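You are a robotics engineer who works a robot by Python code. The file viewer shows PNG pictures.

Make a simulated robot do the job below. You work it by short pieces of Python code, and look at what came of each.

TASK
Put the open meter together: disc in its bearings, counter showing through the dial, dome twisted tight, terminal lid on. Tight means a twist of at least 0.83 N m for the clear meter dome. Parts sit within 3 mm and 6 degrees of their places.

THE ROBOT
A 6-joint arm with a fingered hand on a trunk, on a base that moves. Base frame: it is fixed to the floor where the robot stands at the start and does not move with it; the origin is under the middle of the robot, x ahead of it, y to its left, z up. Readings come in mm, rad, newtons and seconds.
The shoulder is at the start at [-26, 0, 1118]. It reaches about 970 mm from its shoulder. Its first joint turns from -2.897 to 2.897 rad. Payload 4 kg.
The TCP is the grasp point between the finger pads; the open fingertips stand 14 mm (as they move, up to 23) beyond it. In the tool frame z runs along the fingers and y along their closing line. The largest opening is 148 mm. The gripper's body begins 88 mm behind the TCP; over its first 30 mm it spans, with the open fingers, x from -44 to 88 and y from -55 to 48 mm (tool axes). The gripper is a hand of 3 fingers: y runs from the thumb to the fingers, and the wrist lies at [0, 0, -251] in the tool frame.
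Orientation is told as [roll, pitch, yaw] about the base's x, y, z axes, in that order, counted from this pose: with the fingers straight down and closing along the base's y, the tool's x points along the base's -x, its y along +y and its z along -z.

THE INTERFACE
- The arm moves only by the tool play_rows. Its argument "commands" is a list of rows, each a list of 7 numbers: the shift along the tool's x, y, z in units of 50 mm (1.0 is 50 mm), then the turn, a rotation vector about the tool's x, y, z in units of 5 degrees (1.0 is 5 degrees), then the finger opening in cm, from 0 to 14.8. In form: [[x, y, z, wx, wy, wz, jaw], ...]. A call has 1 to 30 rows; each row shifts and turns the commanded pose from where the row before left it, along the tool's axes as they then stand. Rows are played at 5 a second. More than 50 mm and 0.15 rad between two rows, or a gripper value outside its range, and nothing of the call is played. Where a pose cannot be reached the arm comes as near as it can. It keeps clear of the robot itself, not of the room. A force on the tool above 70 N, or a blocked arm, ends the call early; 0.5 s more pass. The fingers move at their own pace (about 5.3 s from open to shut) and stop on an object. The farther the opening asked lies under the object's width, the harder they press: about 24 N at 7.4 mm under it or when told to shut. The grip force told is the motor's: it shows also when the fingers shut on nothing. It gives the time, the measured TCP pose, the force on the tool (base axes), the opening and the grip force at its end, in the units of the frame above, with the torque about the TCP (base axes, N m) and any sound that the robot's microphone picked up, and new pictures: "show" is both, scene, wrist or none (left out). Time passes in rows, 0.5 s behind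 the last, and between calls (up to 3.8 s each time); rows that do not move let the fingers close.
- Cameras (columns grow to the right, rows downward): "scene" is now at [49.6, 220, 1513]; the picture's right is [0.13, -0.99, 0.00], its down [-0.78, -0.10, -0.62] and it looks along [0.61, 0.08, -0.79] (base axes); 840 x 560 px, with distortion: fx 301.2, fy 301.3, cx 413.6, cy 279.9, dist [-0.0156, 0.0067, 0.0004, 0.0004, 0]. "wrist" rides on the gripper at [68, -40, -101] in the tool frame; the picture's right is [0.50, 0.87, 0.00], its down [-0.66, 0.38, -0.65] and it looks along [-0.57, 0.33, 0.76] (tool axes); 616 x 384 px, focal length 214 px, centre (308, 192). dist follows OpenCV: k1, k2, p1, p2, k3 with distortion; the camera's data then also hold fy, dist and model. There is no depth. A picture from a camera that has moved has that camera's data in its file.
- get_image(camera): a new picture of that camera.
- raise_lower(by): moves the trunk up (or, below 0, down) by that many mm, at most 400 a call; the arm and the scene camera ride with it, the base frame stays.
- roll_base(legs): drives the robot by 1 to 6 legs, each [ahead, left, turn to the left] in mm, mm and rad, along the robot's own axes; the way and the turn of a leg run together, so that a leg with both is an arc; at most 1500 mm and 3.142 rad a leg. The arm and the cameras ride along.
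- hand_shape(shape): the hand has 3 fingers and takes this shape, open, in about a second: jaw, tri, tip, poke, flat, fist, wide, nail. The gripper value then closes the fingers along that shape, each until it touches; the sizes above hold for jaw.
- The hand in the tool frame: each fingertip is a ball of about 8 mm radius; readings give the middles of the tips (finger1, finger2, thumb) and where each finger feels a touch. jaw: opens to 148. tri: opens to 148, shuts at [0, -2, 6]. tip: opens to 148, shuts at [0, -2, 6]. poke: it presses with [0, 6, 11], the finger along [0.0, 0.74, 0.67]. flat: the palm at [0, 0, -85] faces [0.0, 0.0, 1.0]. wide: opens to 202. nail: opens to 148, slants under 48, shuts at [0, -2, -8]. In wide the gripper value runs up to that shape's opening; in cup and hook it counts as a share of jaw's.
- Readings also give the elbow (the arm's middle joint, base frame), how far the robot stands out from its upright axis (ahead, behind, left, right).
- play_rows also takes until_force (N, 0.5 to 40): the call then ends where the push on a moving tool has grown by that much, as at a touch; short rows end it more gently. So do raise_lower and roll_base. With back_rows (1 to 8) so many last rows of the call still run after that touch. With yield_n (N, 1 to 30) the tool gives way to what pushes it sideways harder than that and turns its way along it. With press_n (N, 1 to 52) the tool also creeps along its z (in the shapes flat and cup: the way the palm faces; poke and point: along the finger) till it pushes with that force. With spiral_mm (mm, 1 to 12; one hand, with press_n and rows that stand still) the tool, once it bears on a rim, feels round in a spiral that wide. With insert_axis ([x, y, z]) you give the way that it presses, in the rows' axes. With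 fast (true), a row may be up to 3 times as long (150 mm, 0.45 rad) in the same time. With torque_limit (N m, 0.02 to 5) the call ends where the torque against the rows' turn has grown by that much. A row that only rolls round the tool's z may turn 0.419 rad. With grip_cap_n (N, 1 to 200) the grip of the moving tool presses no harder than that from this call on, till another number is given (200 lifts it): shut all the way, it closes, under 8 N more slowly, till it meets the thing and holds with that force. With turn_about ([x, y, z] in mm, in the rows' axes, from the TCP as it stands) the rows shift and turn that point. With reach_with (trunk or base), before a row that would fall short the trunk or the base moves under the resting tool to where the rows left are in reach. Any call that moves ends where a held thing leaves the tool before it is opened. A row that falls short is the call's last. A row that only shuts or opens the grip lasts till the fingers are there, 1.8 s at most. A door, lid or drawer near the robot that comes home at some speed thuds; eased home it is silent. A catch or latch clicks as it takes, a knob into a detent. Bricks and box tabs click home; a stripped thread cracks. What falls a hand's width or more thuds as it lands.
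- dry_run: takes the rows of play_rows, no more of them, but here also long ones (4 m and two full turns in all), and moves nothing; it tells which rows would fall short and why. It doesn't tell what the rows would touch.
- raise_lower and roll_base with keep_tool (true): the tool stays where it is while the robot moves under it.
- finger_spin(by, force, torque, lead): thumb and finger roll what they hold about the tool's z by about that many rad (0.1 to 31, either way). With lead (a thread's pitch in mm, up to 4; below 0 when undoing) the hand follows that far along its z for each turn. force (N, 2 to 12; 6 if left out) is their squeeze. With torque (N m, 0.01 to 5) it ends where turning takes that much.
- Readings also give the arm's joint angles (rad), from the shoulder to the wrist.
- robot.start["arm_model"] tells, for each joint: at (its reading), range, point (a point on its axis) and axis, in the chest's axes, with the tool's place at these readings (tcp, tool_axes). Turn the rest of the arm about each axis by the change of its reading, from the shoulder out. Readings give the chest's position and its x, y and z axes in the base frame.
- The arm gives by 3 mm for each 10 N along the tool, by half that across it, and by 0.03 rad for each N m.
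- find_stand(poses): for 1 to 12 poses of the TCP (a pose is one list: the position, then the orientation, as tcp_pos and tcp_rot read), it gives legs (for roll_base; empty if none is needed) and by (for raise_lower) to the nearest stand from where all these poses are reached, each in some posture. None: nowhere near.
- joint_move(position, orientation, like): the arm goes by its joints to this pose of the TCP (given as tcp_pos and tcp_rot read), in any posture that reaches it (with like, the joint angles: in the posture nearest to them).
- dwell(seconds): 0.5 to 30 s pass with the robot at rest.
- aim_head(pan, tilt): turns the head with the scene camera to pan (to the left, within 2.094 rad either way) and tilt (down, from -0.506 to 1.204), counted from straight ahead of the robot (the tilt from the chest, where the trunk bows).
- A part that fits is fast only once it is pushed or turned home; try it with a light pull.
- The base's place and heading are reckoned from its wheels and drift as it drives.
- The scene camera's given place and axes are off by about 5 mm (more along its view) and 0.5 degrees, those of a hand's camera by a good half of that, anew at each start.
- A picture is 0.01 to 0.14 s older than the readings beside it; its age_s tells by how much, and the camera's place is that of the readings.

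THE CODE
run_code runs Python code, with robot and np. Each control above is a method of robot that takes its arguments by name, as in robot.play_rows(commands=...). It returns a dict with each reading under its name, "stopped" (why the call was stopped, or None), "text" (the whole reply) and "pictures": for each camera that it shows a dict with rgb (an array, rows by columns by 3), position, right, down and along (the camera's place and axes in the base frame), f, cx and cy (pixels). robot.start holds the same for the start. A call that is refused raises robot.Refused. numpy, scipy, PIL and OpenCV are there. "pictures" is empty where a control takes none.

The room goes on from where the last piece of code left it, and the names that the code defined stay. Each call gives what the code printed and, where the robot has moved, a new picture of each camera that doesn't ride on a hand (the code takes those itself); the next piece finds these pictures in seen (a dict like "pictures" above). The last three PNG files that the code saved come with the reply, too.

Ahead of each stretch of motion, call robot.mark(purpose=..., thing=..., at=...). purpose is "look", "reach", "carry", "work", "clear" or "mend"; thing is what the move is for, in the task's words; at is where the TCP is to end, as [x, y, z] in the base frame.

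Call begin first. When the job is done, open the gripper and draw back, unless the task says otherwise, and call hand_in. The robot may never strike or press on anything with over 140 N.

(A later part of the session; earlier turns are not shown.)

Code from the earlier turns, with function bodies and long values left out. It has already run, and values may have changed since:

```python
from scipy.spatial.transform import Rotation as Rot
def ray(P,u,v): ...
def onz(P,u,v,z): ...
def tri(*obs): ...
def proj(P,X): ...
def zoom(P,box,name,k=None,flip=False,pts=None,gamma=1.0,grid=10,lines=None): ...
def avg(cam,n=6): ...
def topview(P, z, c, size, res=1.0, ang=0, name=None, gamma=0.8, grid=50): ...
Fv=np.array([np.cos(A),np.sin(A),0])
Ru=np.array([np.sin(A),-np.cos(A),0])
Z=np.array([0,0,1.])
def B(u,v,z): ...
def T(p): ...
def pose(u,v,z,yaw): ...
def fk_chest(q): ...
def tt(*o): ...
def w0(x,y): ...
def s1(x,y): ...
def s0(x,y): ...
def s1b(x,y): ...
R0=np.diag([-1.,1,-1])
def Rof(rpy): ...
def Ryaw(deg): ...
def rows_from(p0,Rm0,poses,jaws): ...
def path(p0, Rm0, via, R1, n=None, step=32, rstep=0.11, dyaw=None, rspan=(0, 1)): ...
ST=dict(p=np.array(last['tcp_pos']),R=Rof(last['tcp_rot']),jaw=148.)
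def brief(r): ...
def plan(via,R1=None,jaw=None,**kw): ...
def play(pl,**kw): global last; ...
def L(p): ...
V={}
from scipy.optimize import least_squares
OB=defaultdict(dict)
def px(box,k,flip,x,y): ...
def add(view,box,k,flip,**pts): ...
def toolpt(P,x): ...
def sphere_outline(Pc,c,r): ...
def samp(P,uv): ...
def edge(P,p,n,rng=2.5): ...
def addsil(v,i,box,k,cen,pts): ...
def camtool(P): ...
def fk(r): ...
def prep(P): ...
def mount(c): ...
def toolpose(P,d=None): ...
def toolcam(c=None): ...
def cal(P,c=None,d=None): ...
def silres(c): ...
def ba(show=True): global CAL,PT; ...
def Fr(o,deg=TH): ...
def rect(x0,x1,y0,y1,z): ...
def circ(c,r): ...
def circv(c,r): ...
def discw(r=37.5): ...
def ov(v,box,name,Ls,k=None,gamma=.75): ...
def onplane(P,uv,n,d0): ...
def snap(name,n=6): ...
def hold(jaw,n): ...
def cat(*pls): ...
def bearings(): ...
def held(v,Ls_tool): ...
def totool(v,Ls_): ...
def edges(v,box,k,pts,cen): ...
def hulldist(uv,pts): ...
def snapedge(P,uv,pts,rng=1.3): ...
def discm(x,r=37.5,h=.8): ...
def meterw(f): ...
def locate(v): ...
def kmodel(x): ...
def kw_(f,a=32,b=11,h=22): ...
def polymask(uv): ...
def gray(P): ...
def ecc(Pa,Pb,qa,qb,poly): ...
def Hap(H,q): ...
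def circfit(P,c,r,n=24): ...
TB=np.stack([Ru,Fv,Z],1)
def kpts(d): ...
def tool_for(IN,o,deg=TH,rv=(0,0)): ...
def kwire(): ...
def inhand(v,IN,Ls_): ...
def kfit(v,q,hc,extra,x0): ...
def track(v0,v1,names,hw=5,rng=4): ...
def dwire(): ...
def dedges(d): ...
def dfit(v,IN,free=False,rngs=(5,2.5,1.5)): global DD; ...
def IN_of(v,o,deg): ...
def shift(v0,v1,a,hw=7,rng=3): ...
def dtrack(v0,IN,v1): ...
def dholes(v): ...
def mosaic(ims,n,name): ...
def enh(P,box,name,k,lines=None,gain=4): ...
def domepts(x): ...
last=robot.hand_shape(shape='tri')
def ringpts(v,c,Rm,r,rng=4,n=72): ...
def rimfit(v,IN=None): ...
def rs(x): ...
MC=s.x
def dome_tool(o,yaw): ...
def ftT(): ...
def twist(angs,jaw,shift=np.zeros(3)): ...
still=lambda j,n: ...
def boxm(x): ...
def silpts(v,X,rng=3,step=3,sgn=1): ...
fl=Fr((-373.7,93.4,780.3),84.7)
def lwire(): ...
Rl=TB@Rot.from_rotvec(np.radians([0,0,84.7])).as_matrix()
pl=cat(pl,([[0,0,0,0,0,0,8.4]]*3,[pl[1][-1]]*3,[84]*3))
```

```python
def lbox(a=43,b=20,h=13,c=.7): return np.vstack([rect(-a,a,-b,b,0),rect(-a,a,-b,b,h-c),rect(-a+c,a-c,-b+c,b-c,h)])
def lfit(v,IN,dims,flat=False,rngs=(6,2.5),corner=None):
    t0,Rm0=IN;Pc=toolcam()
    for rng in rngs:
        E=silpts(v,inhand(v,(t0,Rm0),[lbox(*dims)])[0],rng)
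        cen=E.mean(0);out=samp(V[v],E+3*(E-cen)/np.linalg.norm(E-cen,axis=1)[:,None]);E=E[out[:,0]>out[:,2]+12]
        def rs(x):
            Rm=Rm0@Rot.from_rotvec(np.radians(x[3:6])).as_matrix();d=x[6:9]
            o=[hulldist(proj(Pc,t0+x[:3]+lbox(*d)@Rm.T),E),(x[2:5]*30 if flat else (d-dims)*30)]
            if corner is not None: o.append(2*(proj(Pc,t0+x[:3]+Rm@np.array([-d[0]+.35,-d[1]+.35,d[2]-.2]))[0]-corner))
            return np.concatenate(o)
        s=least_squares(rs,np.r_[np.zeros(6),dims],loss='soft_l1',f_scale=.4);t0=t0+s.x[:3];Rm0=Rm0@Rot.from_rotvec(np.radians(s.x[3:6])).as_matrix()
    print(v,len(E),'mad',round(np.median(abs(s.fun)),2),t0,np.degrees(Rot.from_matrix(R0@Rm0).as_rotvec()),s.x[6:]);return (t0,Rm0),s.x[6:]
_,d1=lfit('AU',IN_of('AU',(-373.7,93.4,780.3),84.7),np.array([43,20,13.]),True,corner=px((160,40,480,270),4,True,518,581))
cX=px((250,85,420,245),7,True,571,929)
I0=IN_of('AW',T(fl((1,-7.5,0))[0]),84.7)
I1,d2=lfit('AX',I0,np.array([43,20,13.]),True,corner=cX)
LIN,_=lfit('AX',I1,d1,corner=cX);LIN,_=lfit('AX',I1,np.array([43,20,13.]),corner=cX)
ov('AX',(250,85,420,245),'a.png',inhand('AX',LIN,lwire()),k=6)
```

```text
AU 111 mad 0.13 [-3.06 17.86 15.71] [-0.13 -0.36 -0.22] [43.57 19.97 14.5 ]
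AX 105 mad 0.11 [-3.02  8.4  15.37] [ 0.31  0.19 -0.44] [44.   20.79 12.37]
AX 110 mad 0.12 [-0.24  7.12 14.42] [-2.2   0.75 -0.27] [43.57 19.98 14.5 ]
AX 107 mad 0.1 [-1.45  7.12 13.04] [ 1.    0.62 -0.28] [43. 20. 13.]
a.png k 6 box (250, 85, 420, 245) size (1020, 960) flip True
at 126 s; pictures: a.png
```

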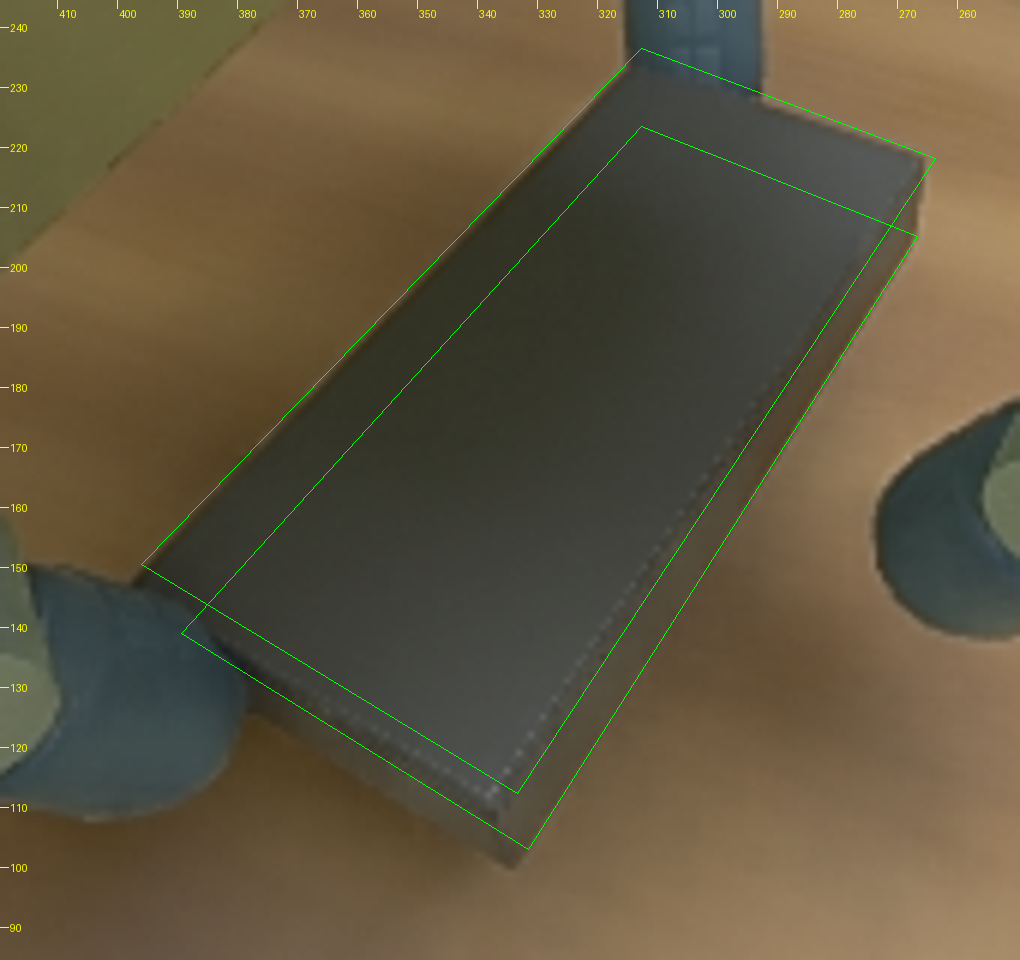

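```python
bX=(250,85,420,245);Pc=toolcam()
cp={k:np.array(px(bX,7,True,*q)) for k,q in dict(bFL=(598,1016),sFL=(582,955),bFR=(1069,280),tFL=(570,926)).items()}
E=silpts('AX',inhand('AX',LIN,[lbox()])[0],3);E=E[~((E[:,0]>331)&(E[:,1]<152))];E=E[~((E[:,0]>292)&(E[:,0]<316)&(E[:,1]>225))]
E=np.vstack([E,[px(bX,7,True,*q) for q in[(310,838),(380,882),(450,925),(520,968),(570,1000)]*3]])
def rs(x):
    t=x[:3];Rm=R0@Rot.from_rotvec(np.radians(x[3:6])).as_matrix();a,b,h,c=x[6:]
    m=dict(bFL=(-a,-b,0),sFL=(-a,-b,h-c),bFR=(a,-b,0),tFL=(-a+c*.7,-b+c*.7,h-.1*c))
    return np.r_[hulldist(proj(Pc,t+lbox(a,b,h,c*.6)@Rm.T),E),np.concatenate([2*(proj(Pc,t+Rm@np.array(m[k]))[0]-cp[k]) for k in m]),(t[2]-15.0)*5]
s=least_squares(rs,[0,9,15,0,0,0,43,20,13,1],loss='soft_l1',f_scale=.4);print(s.x,np.median(abs(s.fun)))
LIN=(s.x[:3],R0@Rot.from_rotvec(np.radians(s.x[3:6])).as_matrix());LD=s.x[6:]
def lwire(): a,b,h,c=LD;return [rect(-a+c/2,a-c/2,-b+c/2,b-c/2,h-c*.2),rect(-a,a,-b,b,0)]
ov('AX',bX,'a.png',inhand('AX',LIN,lwire()),k=6)
tc=np.mean([PT['t%d'%i] for i in range(1,9)],0);print(tc,np.degrees(np.arctan2(*(PT['t4']+PT['t8']-PT['t1']-PT['t5'])[[1,0]])))
```

```text
[-0.68  7.69 15.   -1.63  0.34 -0.41 44.11 20.33 13.99  1.5 ] 0.08419041940412342
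a.png k 6 box (250, 85, 420, 245) size (1020, 960) flip True
[251.53 -93.73 818.76] 1.1171090888166428
at 126 s; pictures: a.png
```

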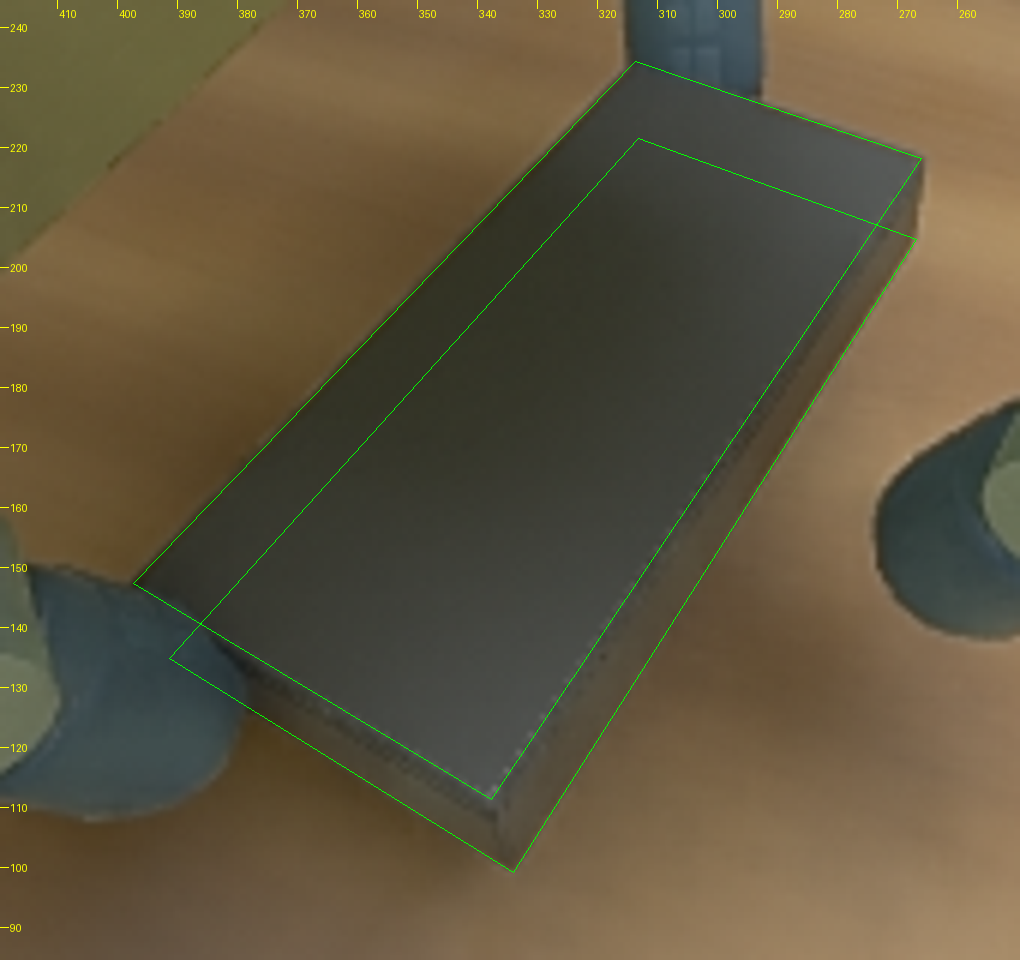

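```python
LIN=(np.array([-.5,7.7,15]),R0@Rot.from_rotvec(np.radians([-1.,.3,-.41])).as_matrix())
ST['p']=(V['AX']['p0']+ST['p'])/2
p,Rt=tool_for(LIN,(251.7,-94.5,826),1.12)
robot.mark(purpose='carry',thing='terminal lid',at=L(p-17*Z))
pl=plan([B(-340,85,930),B(235,-135,925),p-14*Fv+30*Z],Rt,n=23);print(np.abs(pl[0]).max(0))
for q,Rq in pl[1][12:]:
    tp=T(q+np.array([[49,21,6],[-49,21,6],[55,28,-45],[-55,28,-45]])@Rq.T);print(T(q),np.linalg.norm(tp[:,:2]-MC[:2],axis=1).min().round())
d=robot.dry_run(commands=pl[0]);print(d['text'])
```

```text
[0.62 0.74 0.38 0.01 0.01 0.9  7.2 ]
[-13.84 -39.67 926.9 ] 237.0
[ 21.41 -52.81 925.84] 197.0
[ 56.73 -65.69 924.15] 158.0
[ 92.12 -78.23 921.65] 122.0
[127.59 -90.29 918.05] 92.0
[ 163.09 -101.62  912.84] 73.0
[ 197.7  -111.46  905.14] 75.0
[ 224.05 -117.34  895.73] 88.0
[ 241.33 -119.14  885.1 ] 98.0
[ 249.19 -117.94  875.86] 103.0
[ 251.33 -116.47  870.86] 103.0
would fall short: row 15 (row 15: joint 3 at its end (1 is at the shoulder); short by 9.0 mm and 0.017 rad; another posture of the arm reaches the last pose; with reach_with the robot looks for a place from which the rows are in reach)
fingertips at the last pose, as now bent (base frame): [[570.0, 177.0, 867.0], [621.0, 94.0, 867.0], [549.0, 106.0, 868.0]]
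at 126 s; pictures: scene
```

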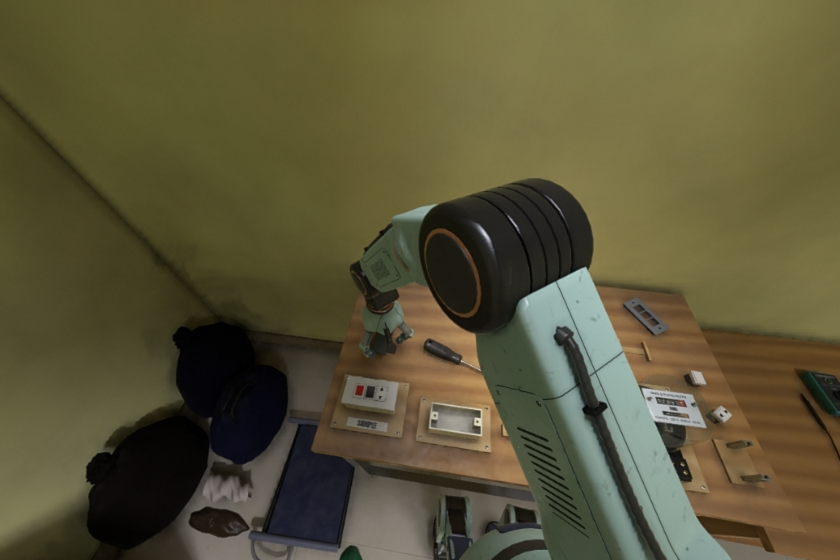

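```python
pl=plan([B(-345,90,965),B(120,10,985),B(252,-114,965),p-10*Fv+25*Z,p],Rt,n=28,rspan=(0,.8));print(np.abs(pl[0]).max(0))
worst=999
for q,Rq in pl[1]:
    tp=T(q+np.array([[49,30,14],[-49,30,14],[-57,21,14],[0,28,15],[20,28,15],[-20,28,15],[-44,-13,15],[0,-42,14],[55,38,-45],[-55,38,-45],[-65,28,-45]])@Rq.T)
    worst=min(worst,np.maximum(np.linalg.norm(tp[:,:2]-MC[:2],axis=1)-69,tp[:,2]-911).min())
    if T(q)[0]>150: print(T(q),np.maximum(np.linalg.norm(tp[:,:2]-MC[:2],axis=1)-69,tp[:,2]-911).min().round())
d=robot.dry_run(commands=pl[0]);print(d['text'])
if 'every row is in reach' in d['text'] and worst>3:
    play(pl);snap('AY')
    fb=Fr((251.7,-93.1,817.5),1.12)
    ov('AY',(170,20,470,260),'a.png',inhand('AY',LIN,lwire())+[fb(rect(-39.5,39.5,-16.5,16.5,0))],gamma=.65)
    zoom(V['AY'],(170,20,470,260),'b.png',flip=True,gamma=.6,pts=proj(cal(V['AY']),[B(*PT[n]) for n in('sFL','sFR','sBL','sBR')]))
    V['s']=avg('scene');ov('s',(610,415,750,505),'c.png',[],k=9,gamma=.6)
```

```text
[0.56 0.67 0.59 0.01 0.01 0.92 7.2 ]
[156.24 -30.03 977.99] 52.0
[185.81 -51.82 975.03] 49.0
[212.28 -76.66 968.52] 43.0
[236.84 -99.64 953.76] 28.0
[ 251.15 -112.83  924.33] 15.0
[ 251.54 -112.45  894.71] 15.0
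[ 251.42 -110.13  871.76] 12.0
[ 251.36 -107.06  855.58] 9.0
[ 251.34 -104.37  846.06] 7.0
[ 251.33 -102.47  840.86] 5.0
every row is in reach
fingertips at the last pose, as now bent (base frame): [[582.0, 184.0, 836.0], [633.0, 101.0, 837.0], [561.0, 114.0, 838.0]]
t 131.6 T [254.56 -99.28 841.7 ] rot [  1.26  -0.52 -58.44] F [0.4, 0.1, -0.2] M [0.01, -0.01, -0.01] gap 75.5 ff 12.1 stop None
   fingertips: [[48.5, 20.6, 6.7], [-48.7, 21.9, 5.9], [-0.7, -34.0, 2.6]] | touch: [[43.8, 20.8, 6.0], [-44.0, 20.8, 6.4], -] | joint angles: [0.887, 0.45, 0.0, 2.361, 0.501, 0.251, -1.381] | joints allow a turn about the tool's z of: [4.363, -1.571] | trunk travel left (down, up): [-268.0, 49.0]
   cmd [ 251.33 -102.47  840.86]
  snap AY [254.08 -99.58 842.16] [  1.2   -0.48 -58.46]
a.png k 4 box (170, 20, 470, 260) size (1200, 960) flip True
b.png k 4 box (170, 20, 470, 260) size (1200, 960) flip True
noise 1.0819320278553768
c.png k 9 box (610, 415, 750, 505) size (1260, 810) flip False
at 132 s; pictures: scene, a.png, b.png, c.png
```

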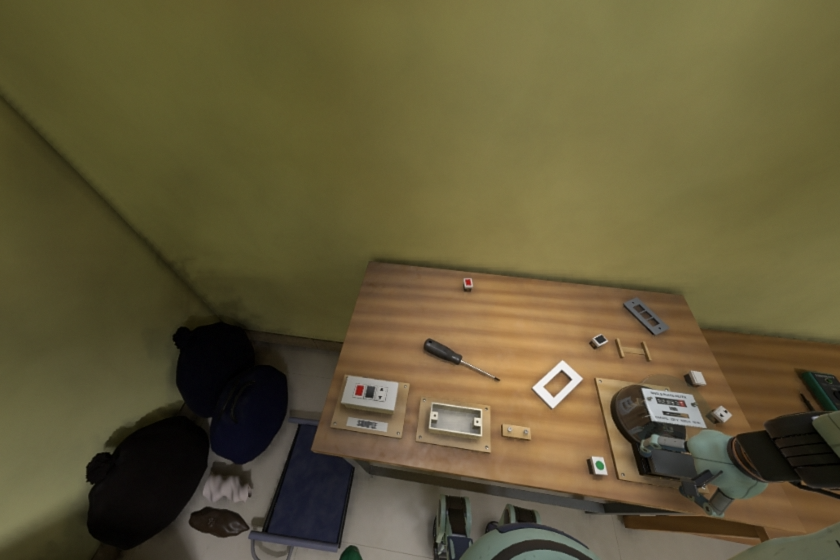

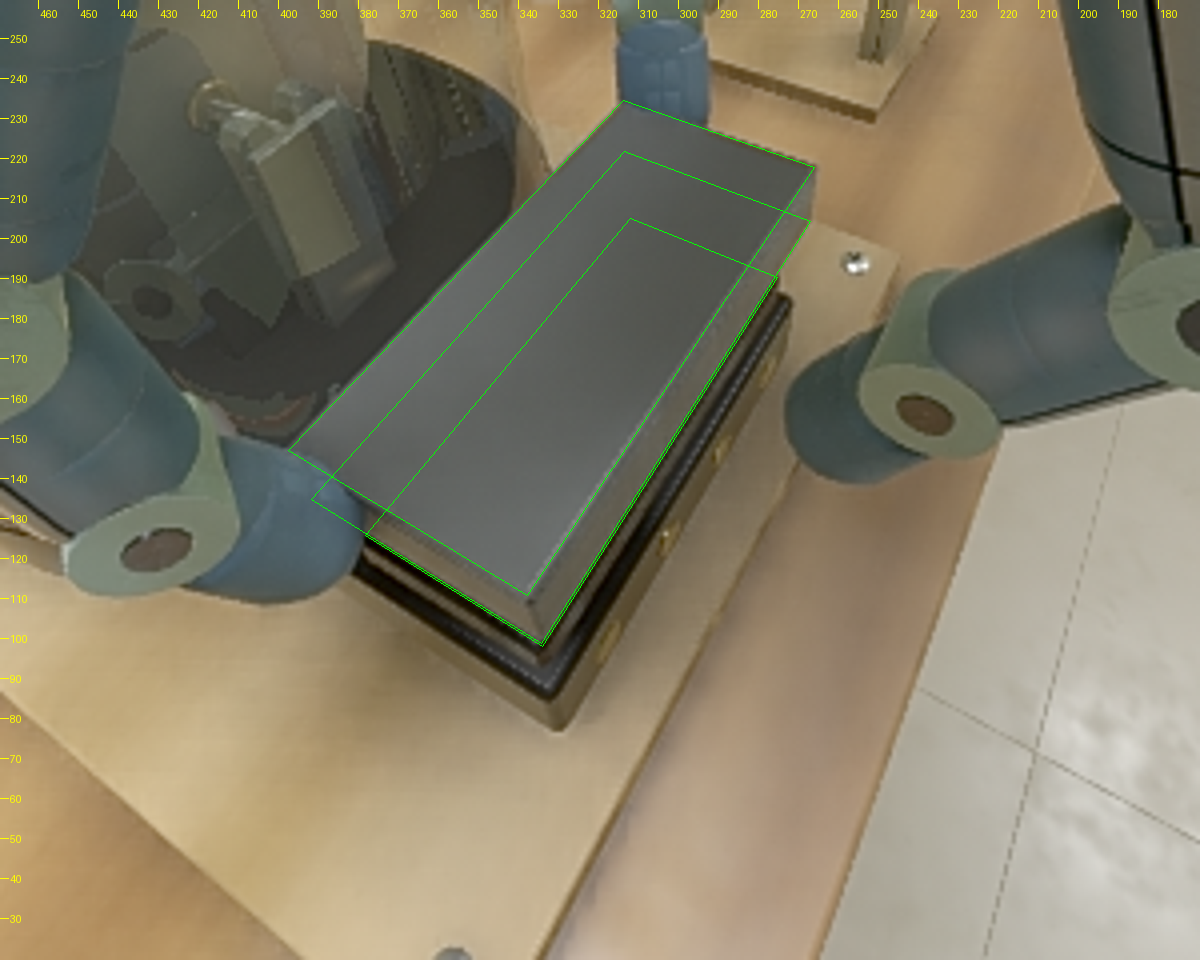

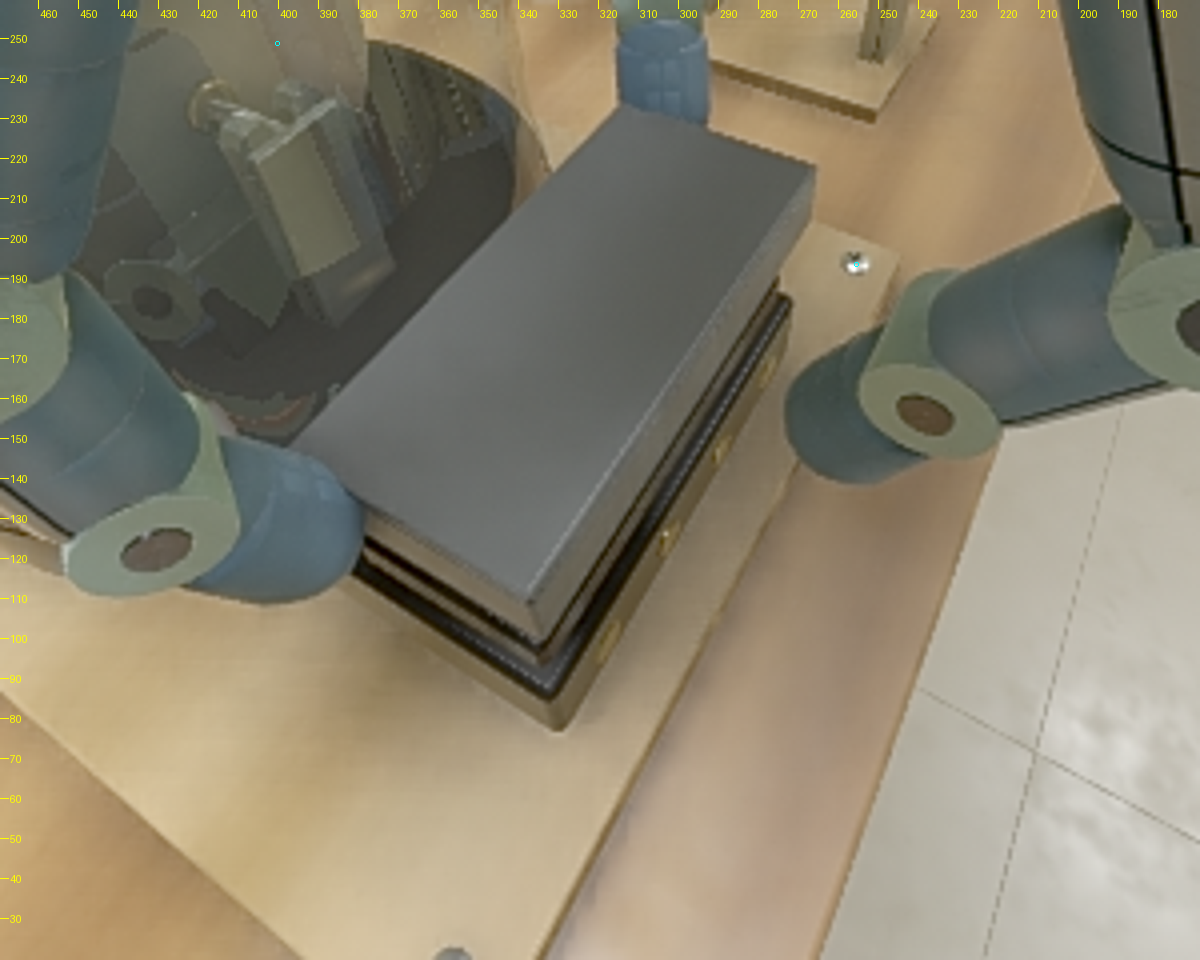

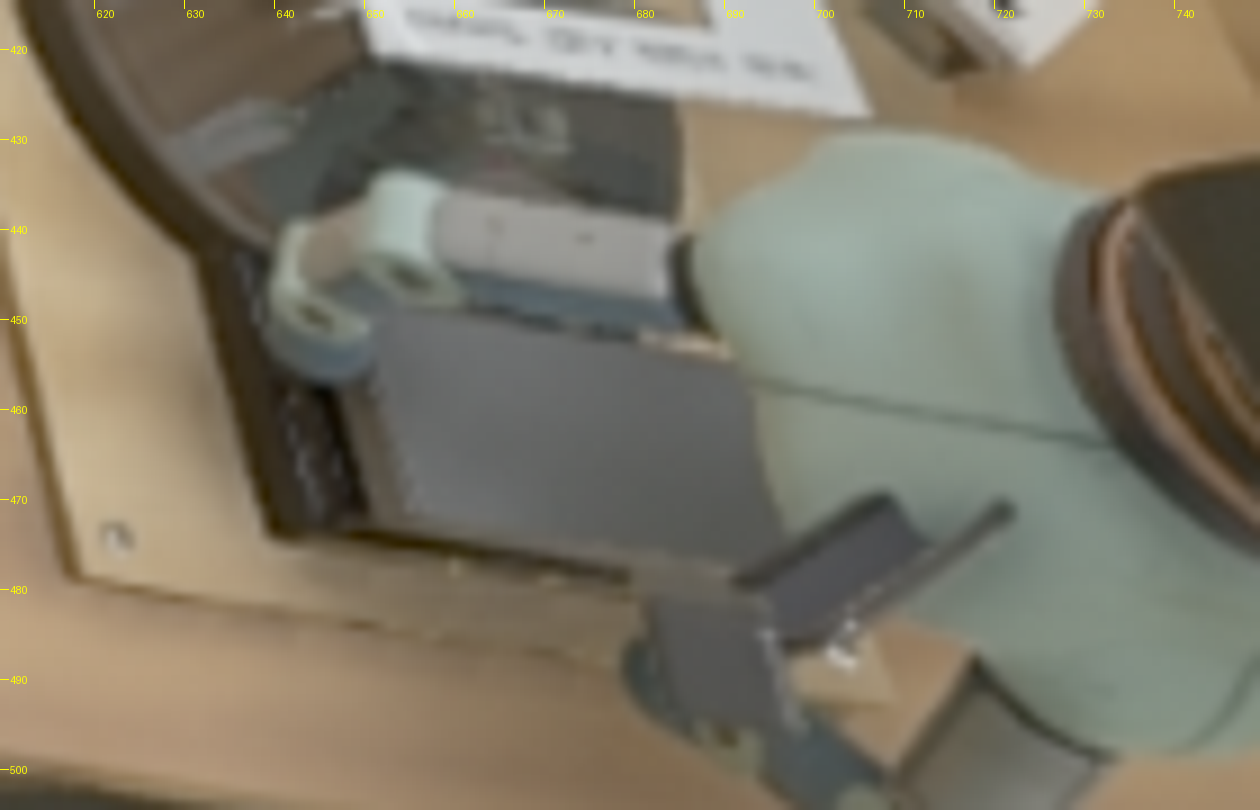

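```python
def screw(v,n,r):
    c=proj(cal(V[v]),B(*PT[n]))[0];P=V[v];ys,xs=np.mgrid[int(c[1]-r):int(c[1]+r)+2,int(c[0]-r):int(c[0]+r)+2];a=P['rgb'][ys.clip(0),xs];sat=(a[...,0]-a[...,2])/a[...,0].clip(1);bg=np.median(np.r_[sat[0],sat[-1],sat[:,0],sat[:,-1]]);w=np.clip((bg-sat)/bg-.3,0,.4)
    OB[n][v]=((xs*w).sum()/w.sum(),(ys*w).sum()/w.sum())
def lpose(v):
    screw(v,'sFL',8);screw(v,'sFR',5);locate(v);p,Rt=toolpose(V[v]);c=T(p+Rt@LIN[0]);rv=np.degrees(Rot.from_matrix(TB.T@Rt@LIN[1]).as_rotvec());print('lid',c,rv);return c,rv
c,rv=lpose('AY');Yc=cal(V['AY']);bY=(170,20,470,260)
print('block corners',[T(onz(Yc,*px(bY,4,True,*q),z)) for q,z in(((559,732),789.3),((551,696),808.3),((792,297),808.3),((543,648),818),((779,279),818))])
d=B(251.7,-93.1,821.5)-B(*c)
play(plan([ST['p']+d*[1,1,.3],ST['p']+d],Rot.from_rotvec(np.radians([0,0,1.12-rv[2]])).as_matrix()@ST['R'],n=4),until_force=4);snap('AZ');c,rv=lpose('AZ')
ov('AZ',(240,60,420,250),'a.png',inhand('AZ',LIN,lwire())+[fb(rect(-39.5,39.5,-16.5,16.5,0))],gamma=.65)
zoom(V['AZ'],(240,60,420,250),'b.png',flip=True,gamma=.6)
```

```text
locate AY [253.97 -99.52 842.38] {'sFR': 0.2, 'sFL': 0.1}
lid [254.38 -91.5  827.54] [ 0.2  -0.18  1.15]
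block corners [array([ 208.96, -112.31,  789.3 ]), array([ 209.43, -112.73,  808.3 ]), array([ 296.03, -110.85,  808.3 ]), array([ 212.26, -110.53,  818.  ]), array([ 290.91, -109.33,  818.  ])]
t 132.9 T [ 250.54 -102.85  836.1 ] rot [  1.26  -0.52 -58.44] F [-0.3, 0.0, -0.1] M [0.02, -0.03, 0.02] gap 75.5 ff 12.0 stop None
   fingertips: [[48.5, 20.6, 6.7], [-48.7, 21.9, 5.9], [-0.7, -34.0, 2.6]] | touch: [[44.4, 21.0, 5.4], [-43.6, 20.0, 6.4], -] | joint angles: [0.883, 0.463, 0.0, 2.375, 0.559, 0.227, -1.438] | joints allow a turn about the tool's z of: [4.363, -1.571] | trunk travel left (down, up): [-268.0, 49.0]
   cmd [ 248.66 -104.08  834.82]
  snap AZ [ 250.42 -102.78  836.34] [  1.23  -0.49 -58.46]
locate AZ [ 249.77 -102.66  836.3 ] {'sFR': 0.1, 'sFL': 0.1}
lid [250.18 -94.62 821.47] [ 0.23 -0.18  1.14]
a.png k 5 box (240, 60, 420, 250) size (900, 950) flip True
b.png k 5 box (240, 60, 420, 250) size (900, 950) flip True
at 133 s; pictures: scene, a.png, b.png
```

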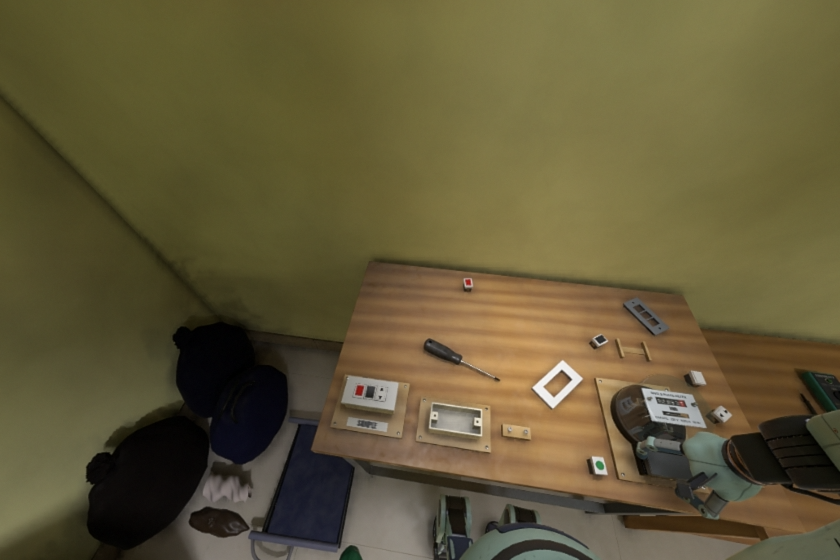

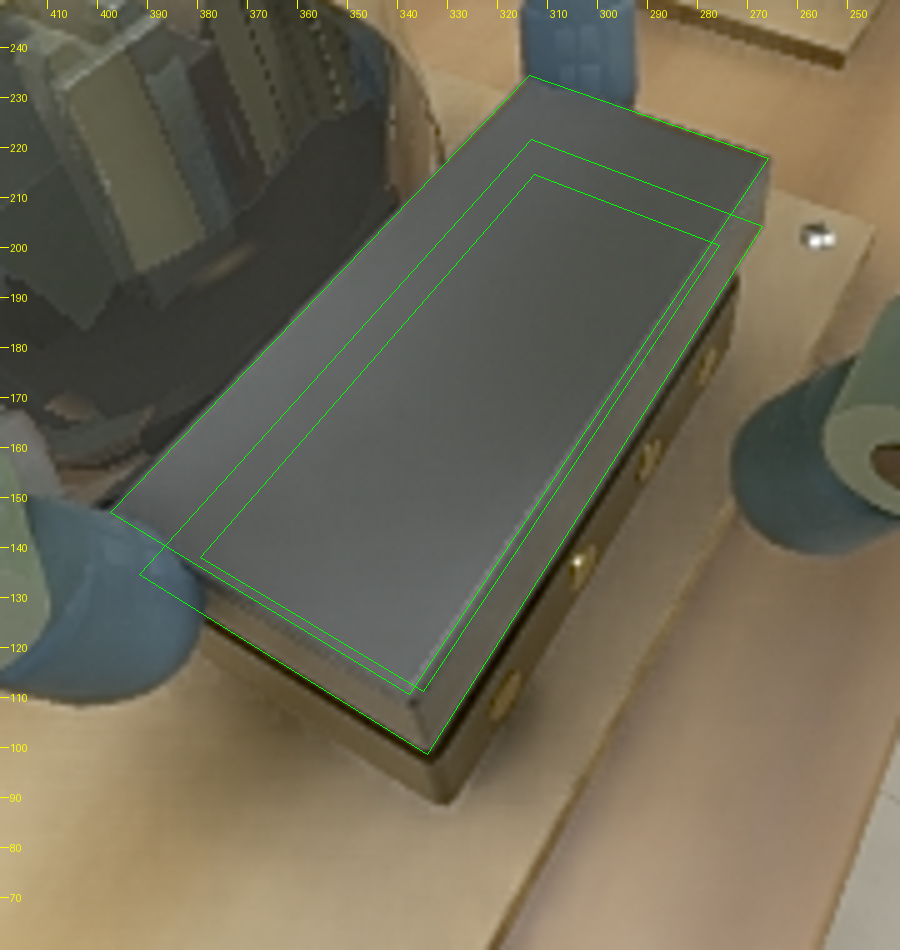

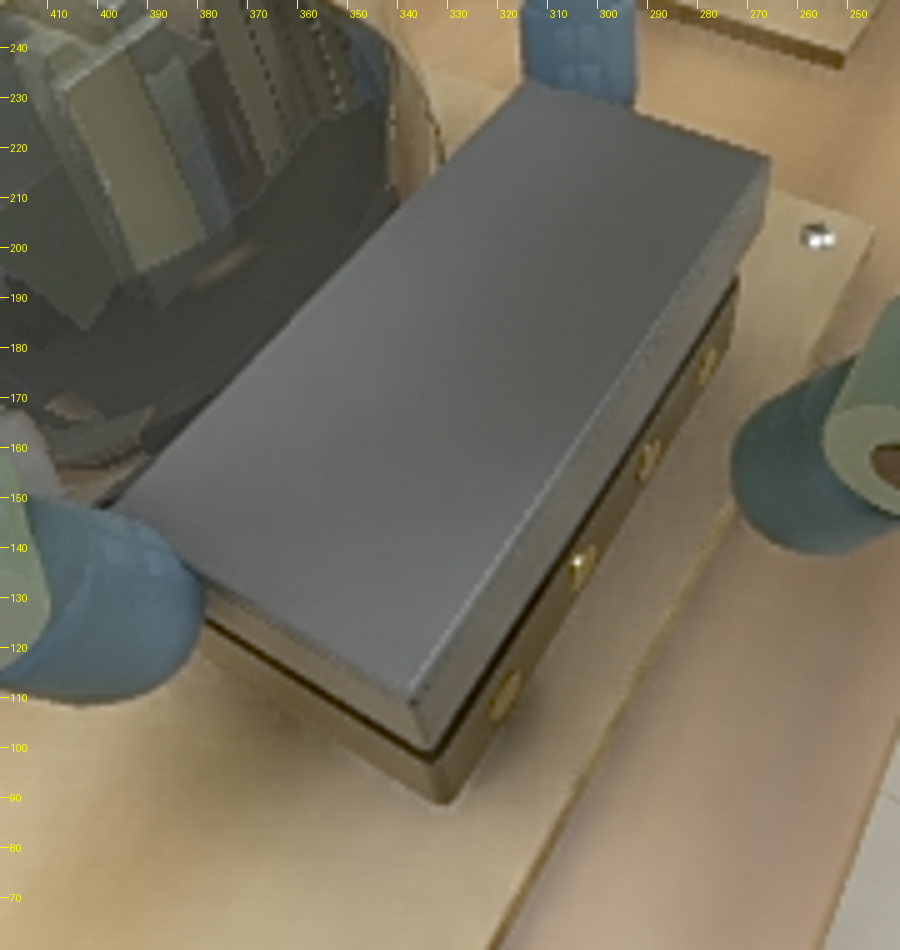

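```python
play(plan([ST['p']+.9*Ru+.8*Fv-1.3*Z],n=3));snap('BA');c,rv=lpose('BA')
ov('BA',(240,60,420,250),'a.png',inhand('BA',LIN,lwire())+[fb(rect(-39.5,39.5,-16.5,16.5,0)),fb(rect(-43,43,-19.3,19.3,-9)),fb(rect(-43,43,-19.3,19.3,-28.5))],gamma=.65)
```

```text
t 134.0 T [ 249.87 -101.42  834.7 ] rot [  1.26  -0.52 -58.44] F [0.8, -0.3, 1.1] M [0.0, 0.0, 0.02] gap 75.5 ff 11.9 stop None
   fingertips: [[48.5, 20.6, 6.7], [-48.7, 21.9, 5.9], [-0.7, -34.0, 2.6]] | touch: [[44.1, 21.2, 5.4], [-43.8, 21.2, 5.6], -] | joint angles: [0.883, 0.468, 0.0, 2.372, 0.56, 0.227, -1.438] | joints allow a turn about the tool's z of: [4.363, -1.571] | trunk travel left (down, up): [-268.0, 49.0]
   cmd [ 249.56 -103.28  833.52]
  snap BA [ 250.26 -101.71  834.53] [  1.24  -0.54 -58.48]
locate BA [ 250.62 -101.21  834.97] {'sFR': 0.3, 'sFL': 0.1}
lid [251.04 -93.17 820.15] [ 0.25 -0.24  1.13]
a.png k 5 box (240, 60, 420, 250) size (900, 950) flip True
at 134 s; pictures: scene, a.png
```

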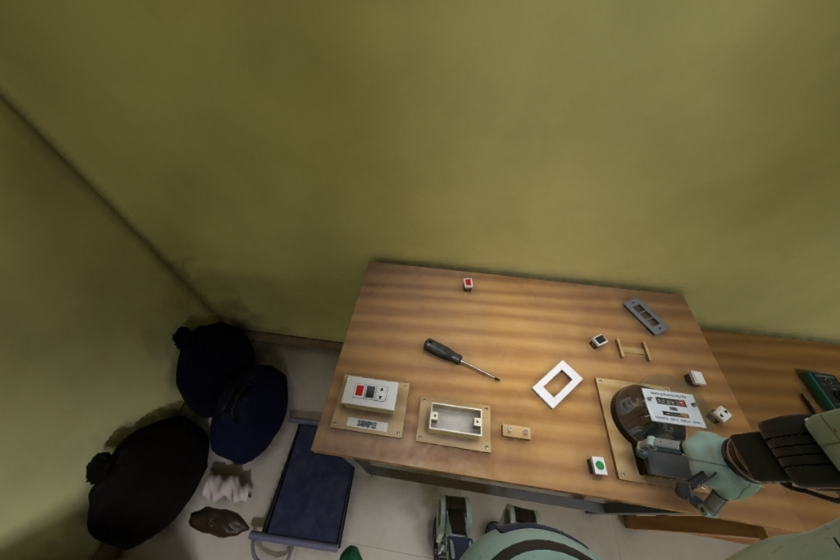

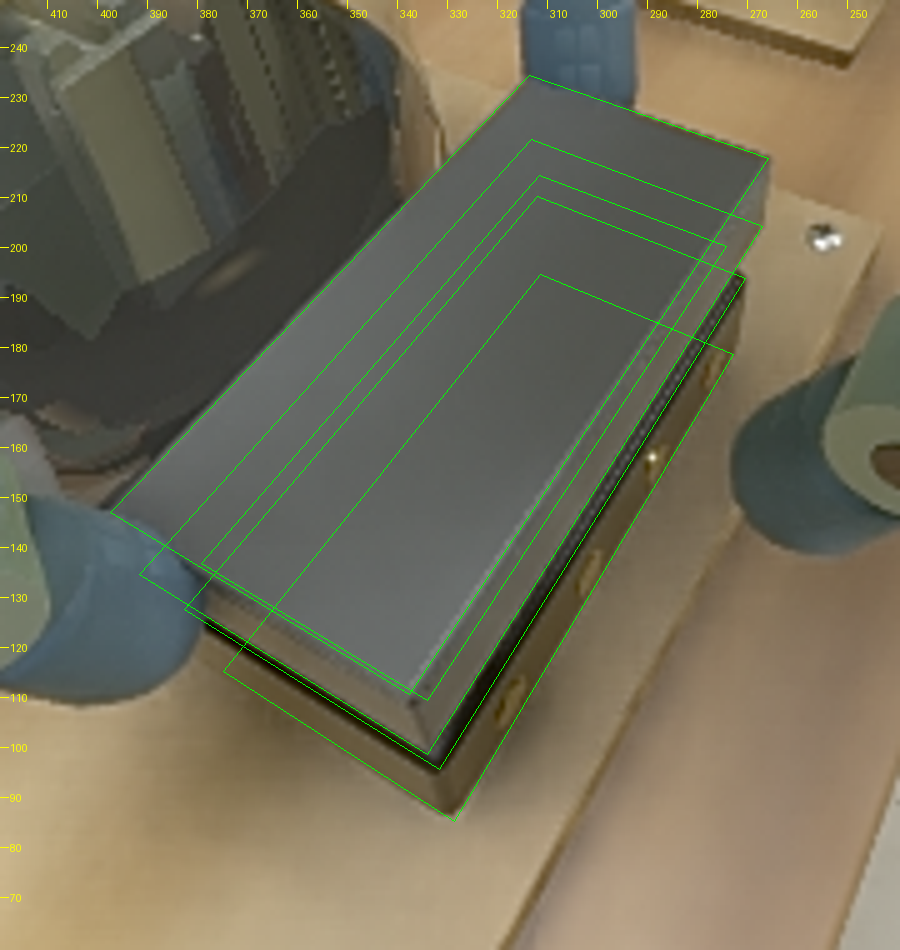

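```python
pc=ST['p']+.7*Ru-.1*Fv;Rc=ST['R'].copy()
play(plan([pc-1*Z,pc-3*Z,pc-12*Z],n=9),until_force=5);snap('BB');c,rv=lpose('BB');ftT()
ov('BB',(240,60,420,260),'a.png',inhand('BB',LIN,lwire()),gamma=.65)
zoom(V['BB'],(240,60,420,260),'b.png',flip=True,gamma=.6)
```

```text
t 135.7 T [ 251.83 -100.82  831.  ] rot [  1.32  -0.46 -58.38] F [-0.9, -0.4, 0.5] M [0.0, -0.01, -0.02] gap 75.7 ff 11.0 stop stopped in row 6: the force on the tool changed by as much as was asked; the commanded pose now lies on the row's line, as far along as the tool got
   fingertips: [[48.5, 20.6, 6.7], [-48.7, 21.9, 5.9], [0.1, -35.7, 4.6]] | touch: [[44.1, 21.2, 6.5], [-44.3, 20.6, 5.8], -] | joint angles: [0.883, 0.48, 0.0, 2.367, 0.581, 0.22, -1.459] | joints allow a turn about the tool's z of: [4.363, -1.571] | trunk travel left (down, up): [-268.0, 49.0] | stopped in row 6: the force on the tool changed by as much as was asked; the commanded pose now lies on the row's line, as far along as the tool got
   cmd [ 251.83 -100.82  831.  ]
  snap BB [ 251.8  -101.05  830.96] [  1.28  -0.51 -58.46]
locate BB [ 251.97 -100.6   831.18] {'sFR': 0.3, 'sFL': 0.1}
lid [252.38 -92.55 816.36] [ 0.29 -0.2   1.16]
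F [-0.1  -0.98  0.5 ] M [ 0.01 -0.   -0.02]
a.png k 5 box (240, 60, 420, 260) size (900, 1000) flip True
b.png k 5 box (240, 60, 420, 260) size (900, 1000) flip True
at 136 s; pictures: scene, a.png, b.png
```

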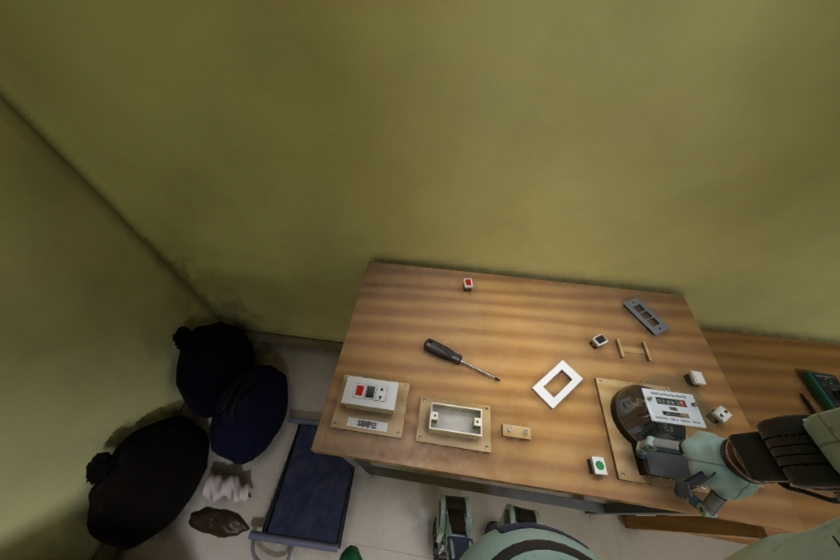

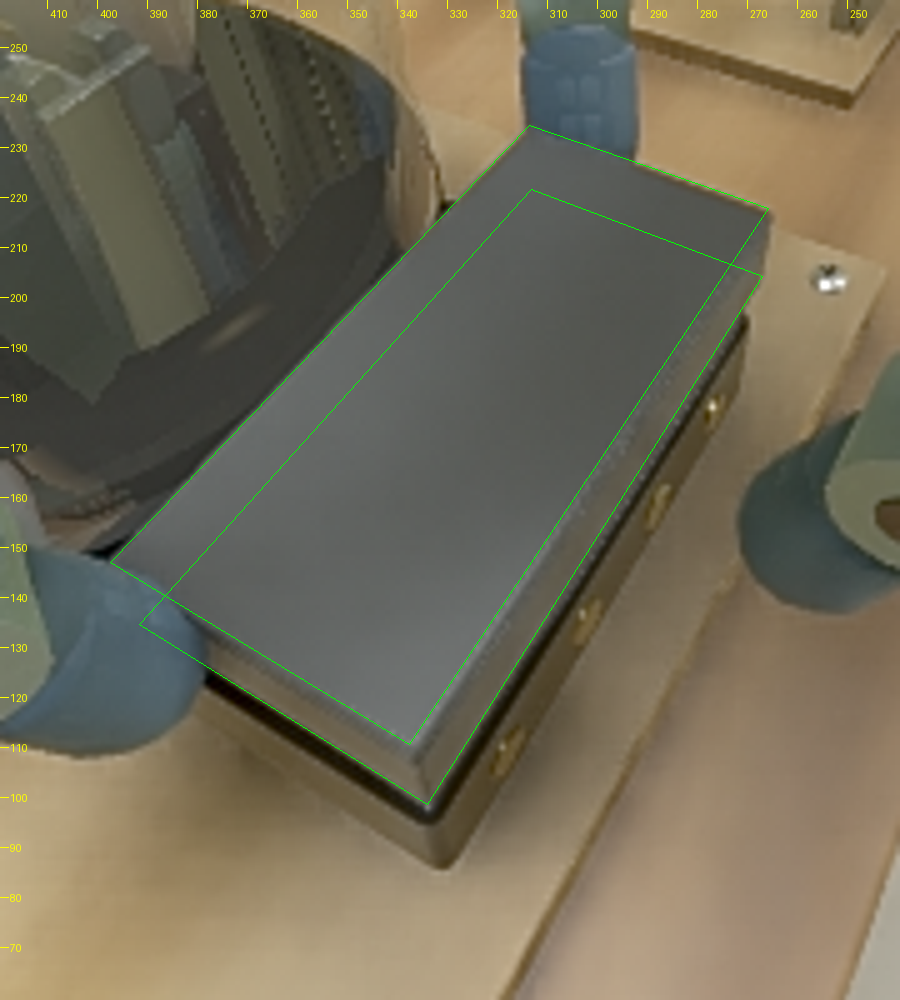

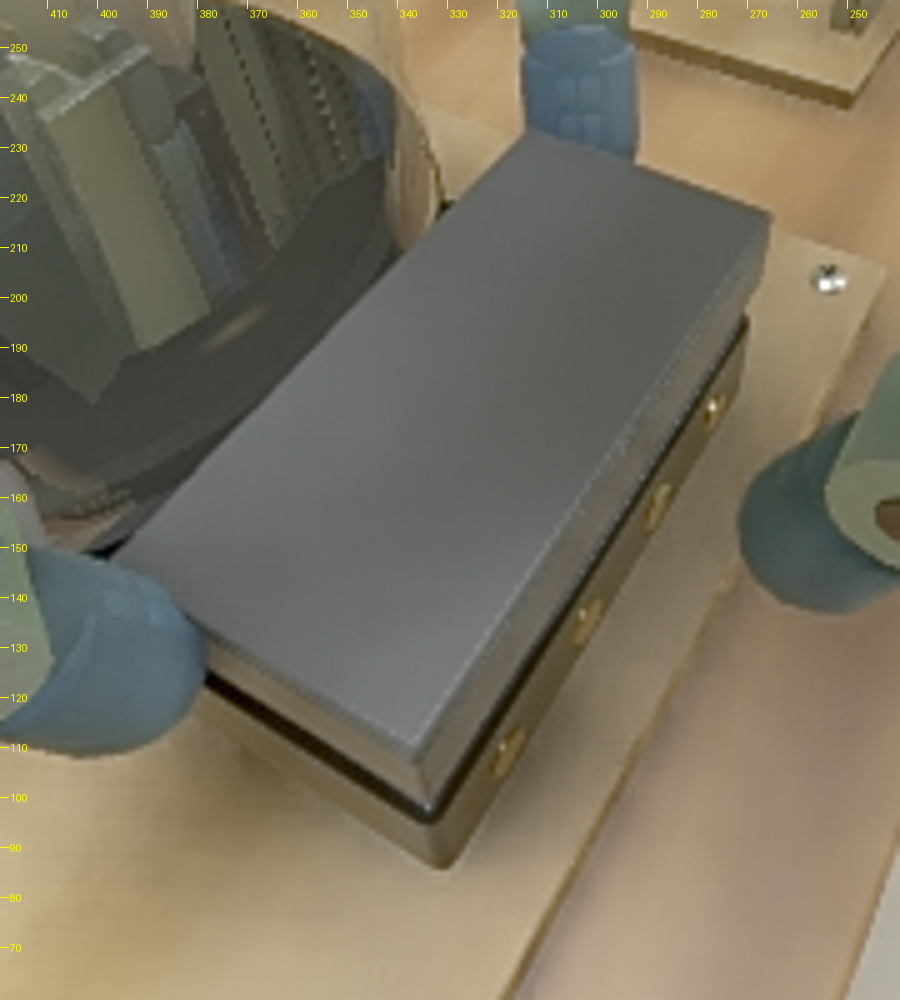

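```python
import inspect
print(last['text'])
print(ST)
snap('l9')
from PIL import Image
Image.fromarray(np.clip(V['l9']['rgb'],0,255).astype(np.uint8)).resize((1232,768),Image.BICUBIC).save('l9.png')
print(V['l9'].keys())
```

```text
time_s: 135.7
tcp_pos: [588.6, 131.5, 831.0]
tcp_rot: [0.023, -0.008, -1.019]
ft_force: [-0.9, -0.4, 0.5]
torque: [0.0, -0.01, -0.02]
finger_gap: 75.7
finger_force: 11.0
shape: tri
fingertips: [[48.5, 20.6, 6.7], [-48.7, 21.9, 5.9], [0.1, -35.7, 4.6]]
touch: [[44.1, 21.2, 6.5], [-44.3, 20.6, 5.8], -]
joint angles: [0.883, 0.48, 0.0, 2.367, 0.581, 0.22, -1.459]
elbow: [494.3, 197.9, 1412.5]
joints allow a turn about the tool's z of: [4.363, -1.571]
trunk travel left (down, up): [-268.0, 49.0]
robot x, y, heading: [282.8, 266.0, 0.532]
stands out: [260.0, 283.0, 334.0, 342.0]
chest position: [235.9, 232.0, 1121.2]
chest axes: [[0.8506, 0.507, -0.1395], [-0.512, 0.859, 0.0], [0.1198, 0.0714, 0.9902]]
head pan, tilt: [0.129, 0.906]
stopped in row 6: the force on the tool changed by as much as was asked; the commanded pose now lies on the row's line, as far along as the tool got
{'p': array([588.6, 131.5, 831. ]), 'R': array([[-0.52,  0.85,  0.02],
       [ 0.85,  0.52,  0.01],
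       [-0.01,  0.02, -1.  ]]), 'jaw': 72}
  snap l9 [ 251.8  -101.05  830.96] [  1.28  -0.51 -58.46]
dict_keys(['position', 'right', 'down', 'along', 'f', 'cx', 'cy', 'age_s', 'rgb', 'tcp', 'rot', 'tips', 'fk', 'cmd', 'p0', 'R0', 'd'])
at 136 s; pictures: l9.png
```

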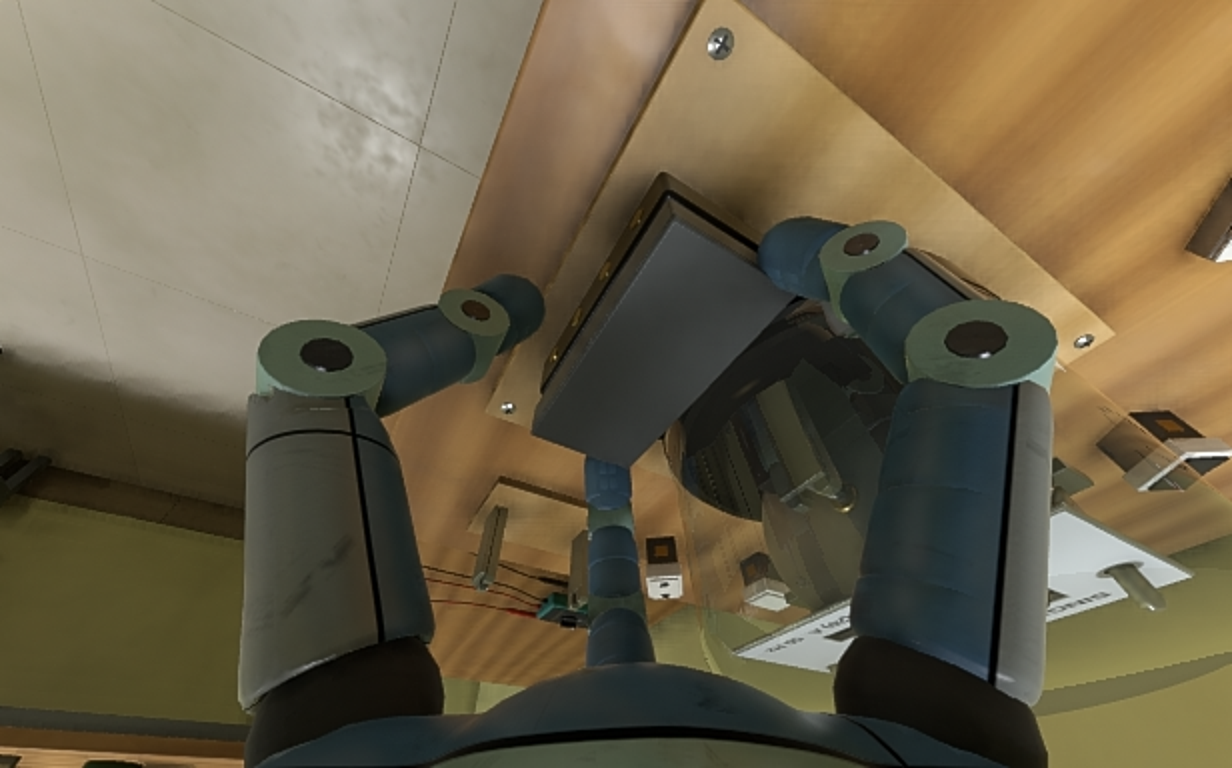

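```python
c,rv=lpose('l9')
zoom(V['l9'],(250,70,410,245),'a.png',flip=True,gamma=.55)
ov('l9',(250,70,410,245),'b.png',inhand('l9',LIN,lwire()),gamma=.55)
S=avg('scene')
print(proj(cal(S) if False else S,np.array([B(251.7,-93.1,817.5)])))
print(LD)
u,v=proj(S,np.array([B(251.7,-93.1,817.5)]))[0]
zoom(S,(u-60,v-50,u+60,v+40),'c.png',gamma=.6)
```

```text
locate l9 [ 251.96 -100.6   831.18] {'sFR': 0.3, 'sFL': 0.1}
lid [252.38 -92.55 816.36] [ 0.29 -0.2   1.16]
a.png k 5 box (250, 70, 410, 245) size (800, 875) flip True
b.png k 5 box (250, 70, 410, 245) size (800, 875) flip True
noise 1.0818733431674359
[[663.36 458.7 ]]
[44.11 20.33 13.99  1.5 ]
c.png k 11 box (603, 409, 723, 499) size (1320, 990) flip False
at 136 s; pictures: a.png, b.png, c.png
```

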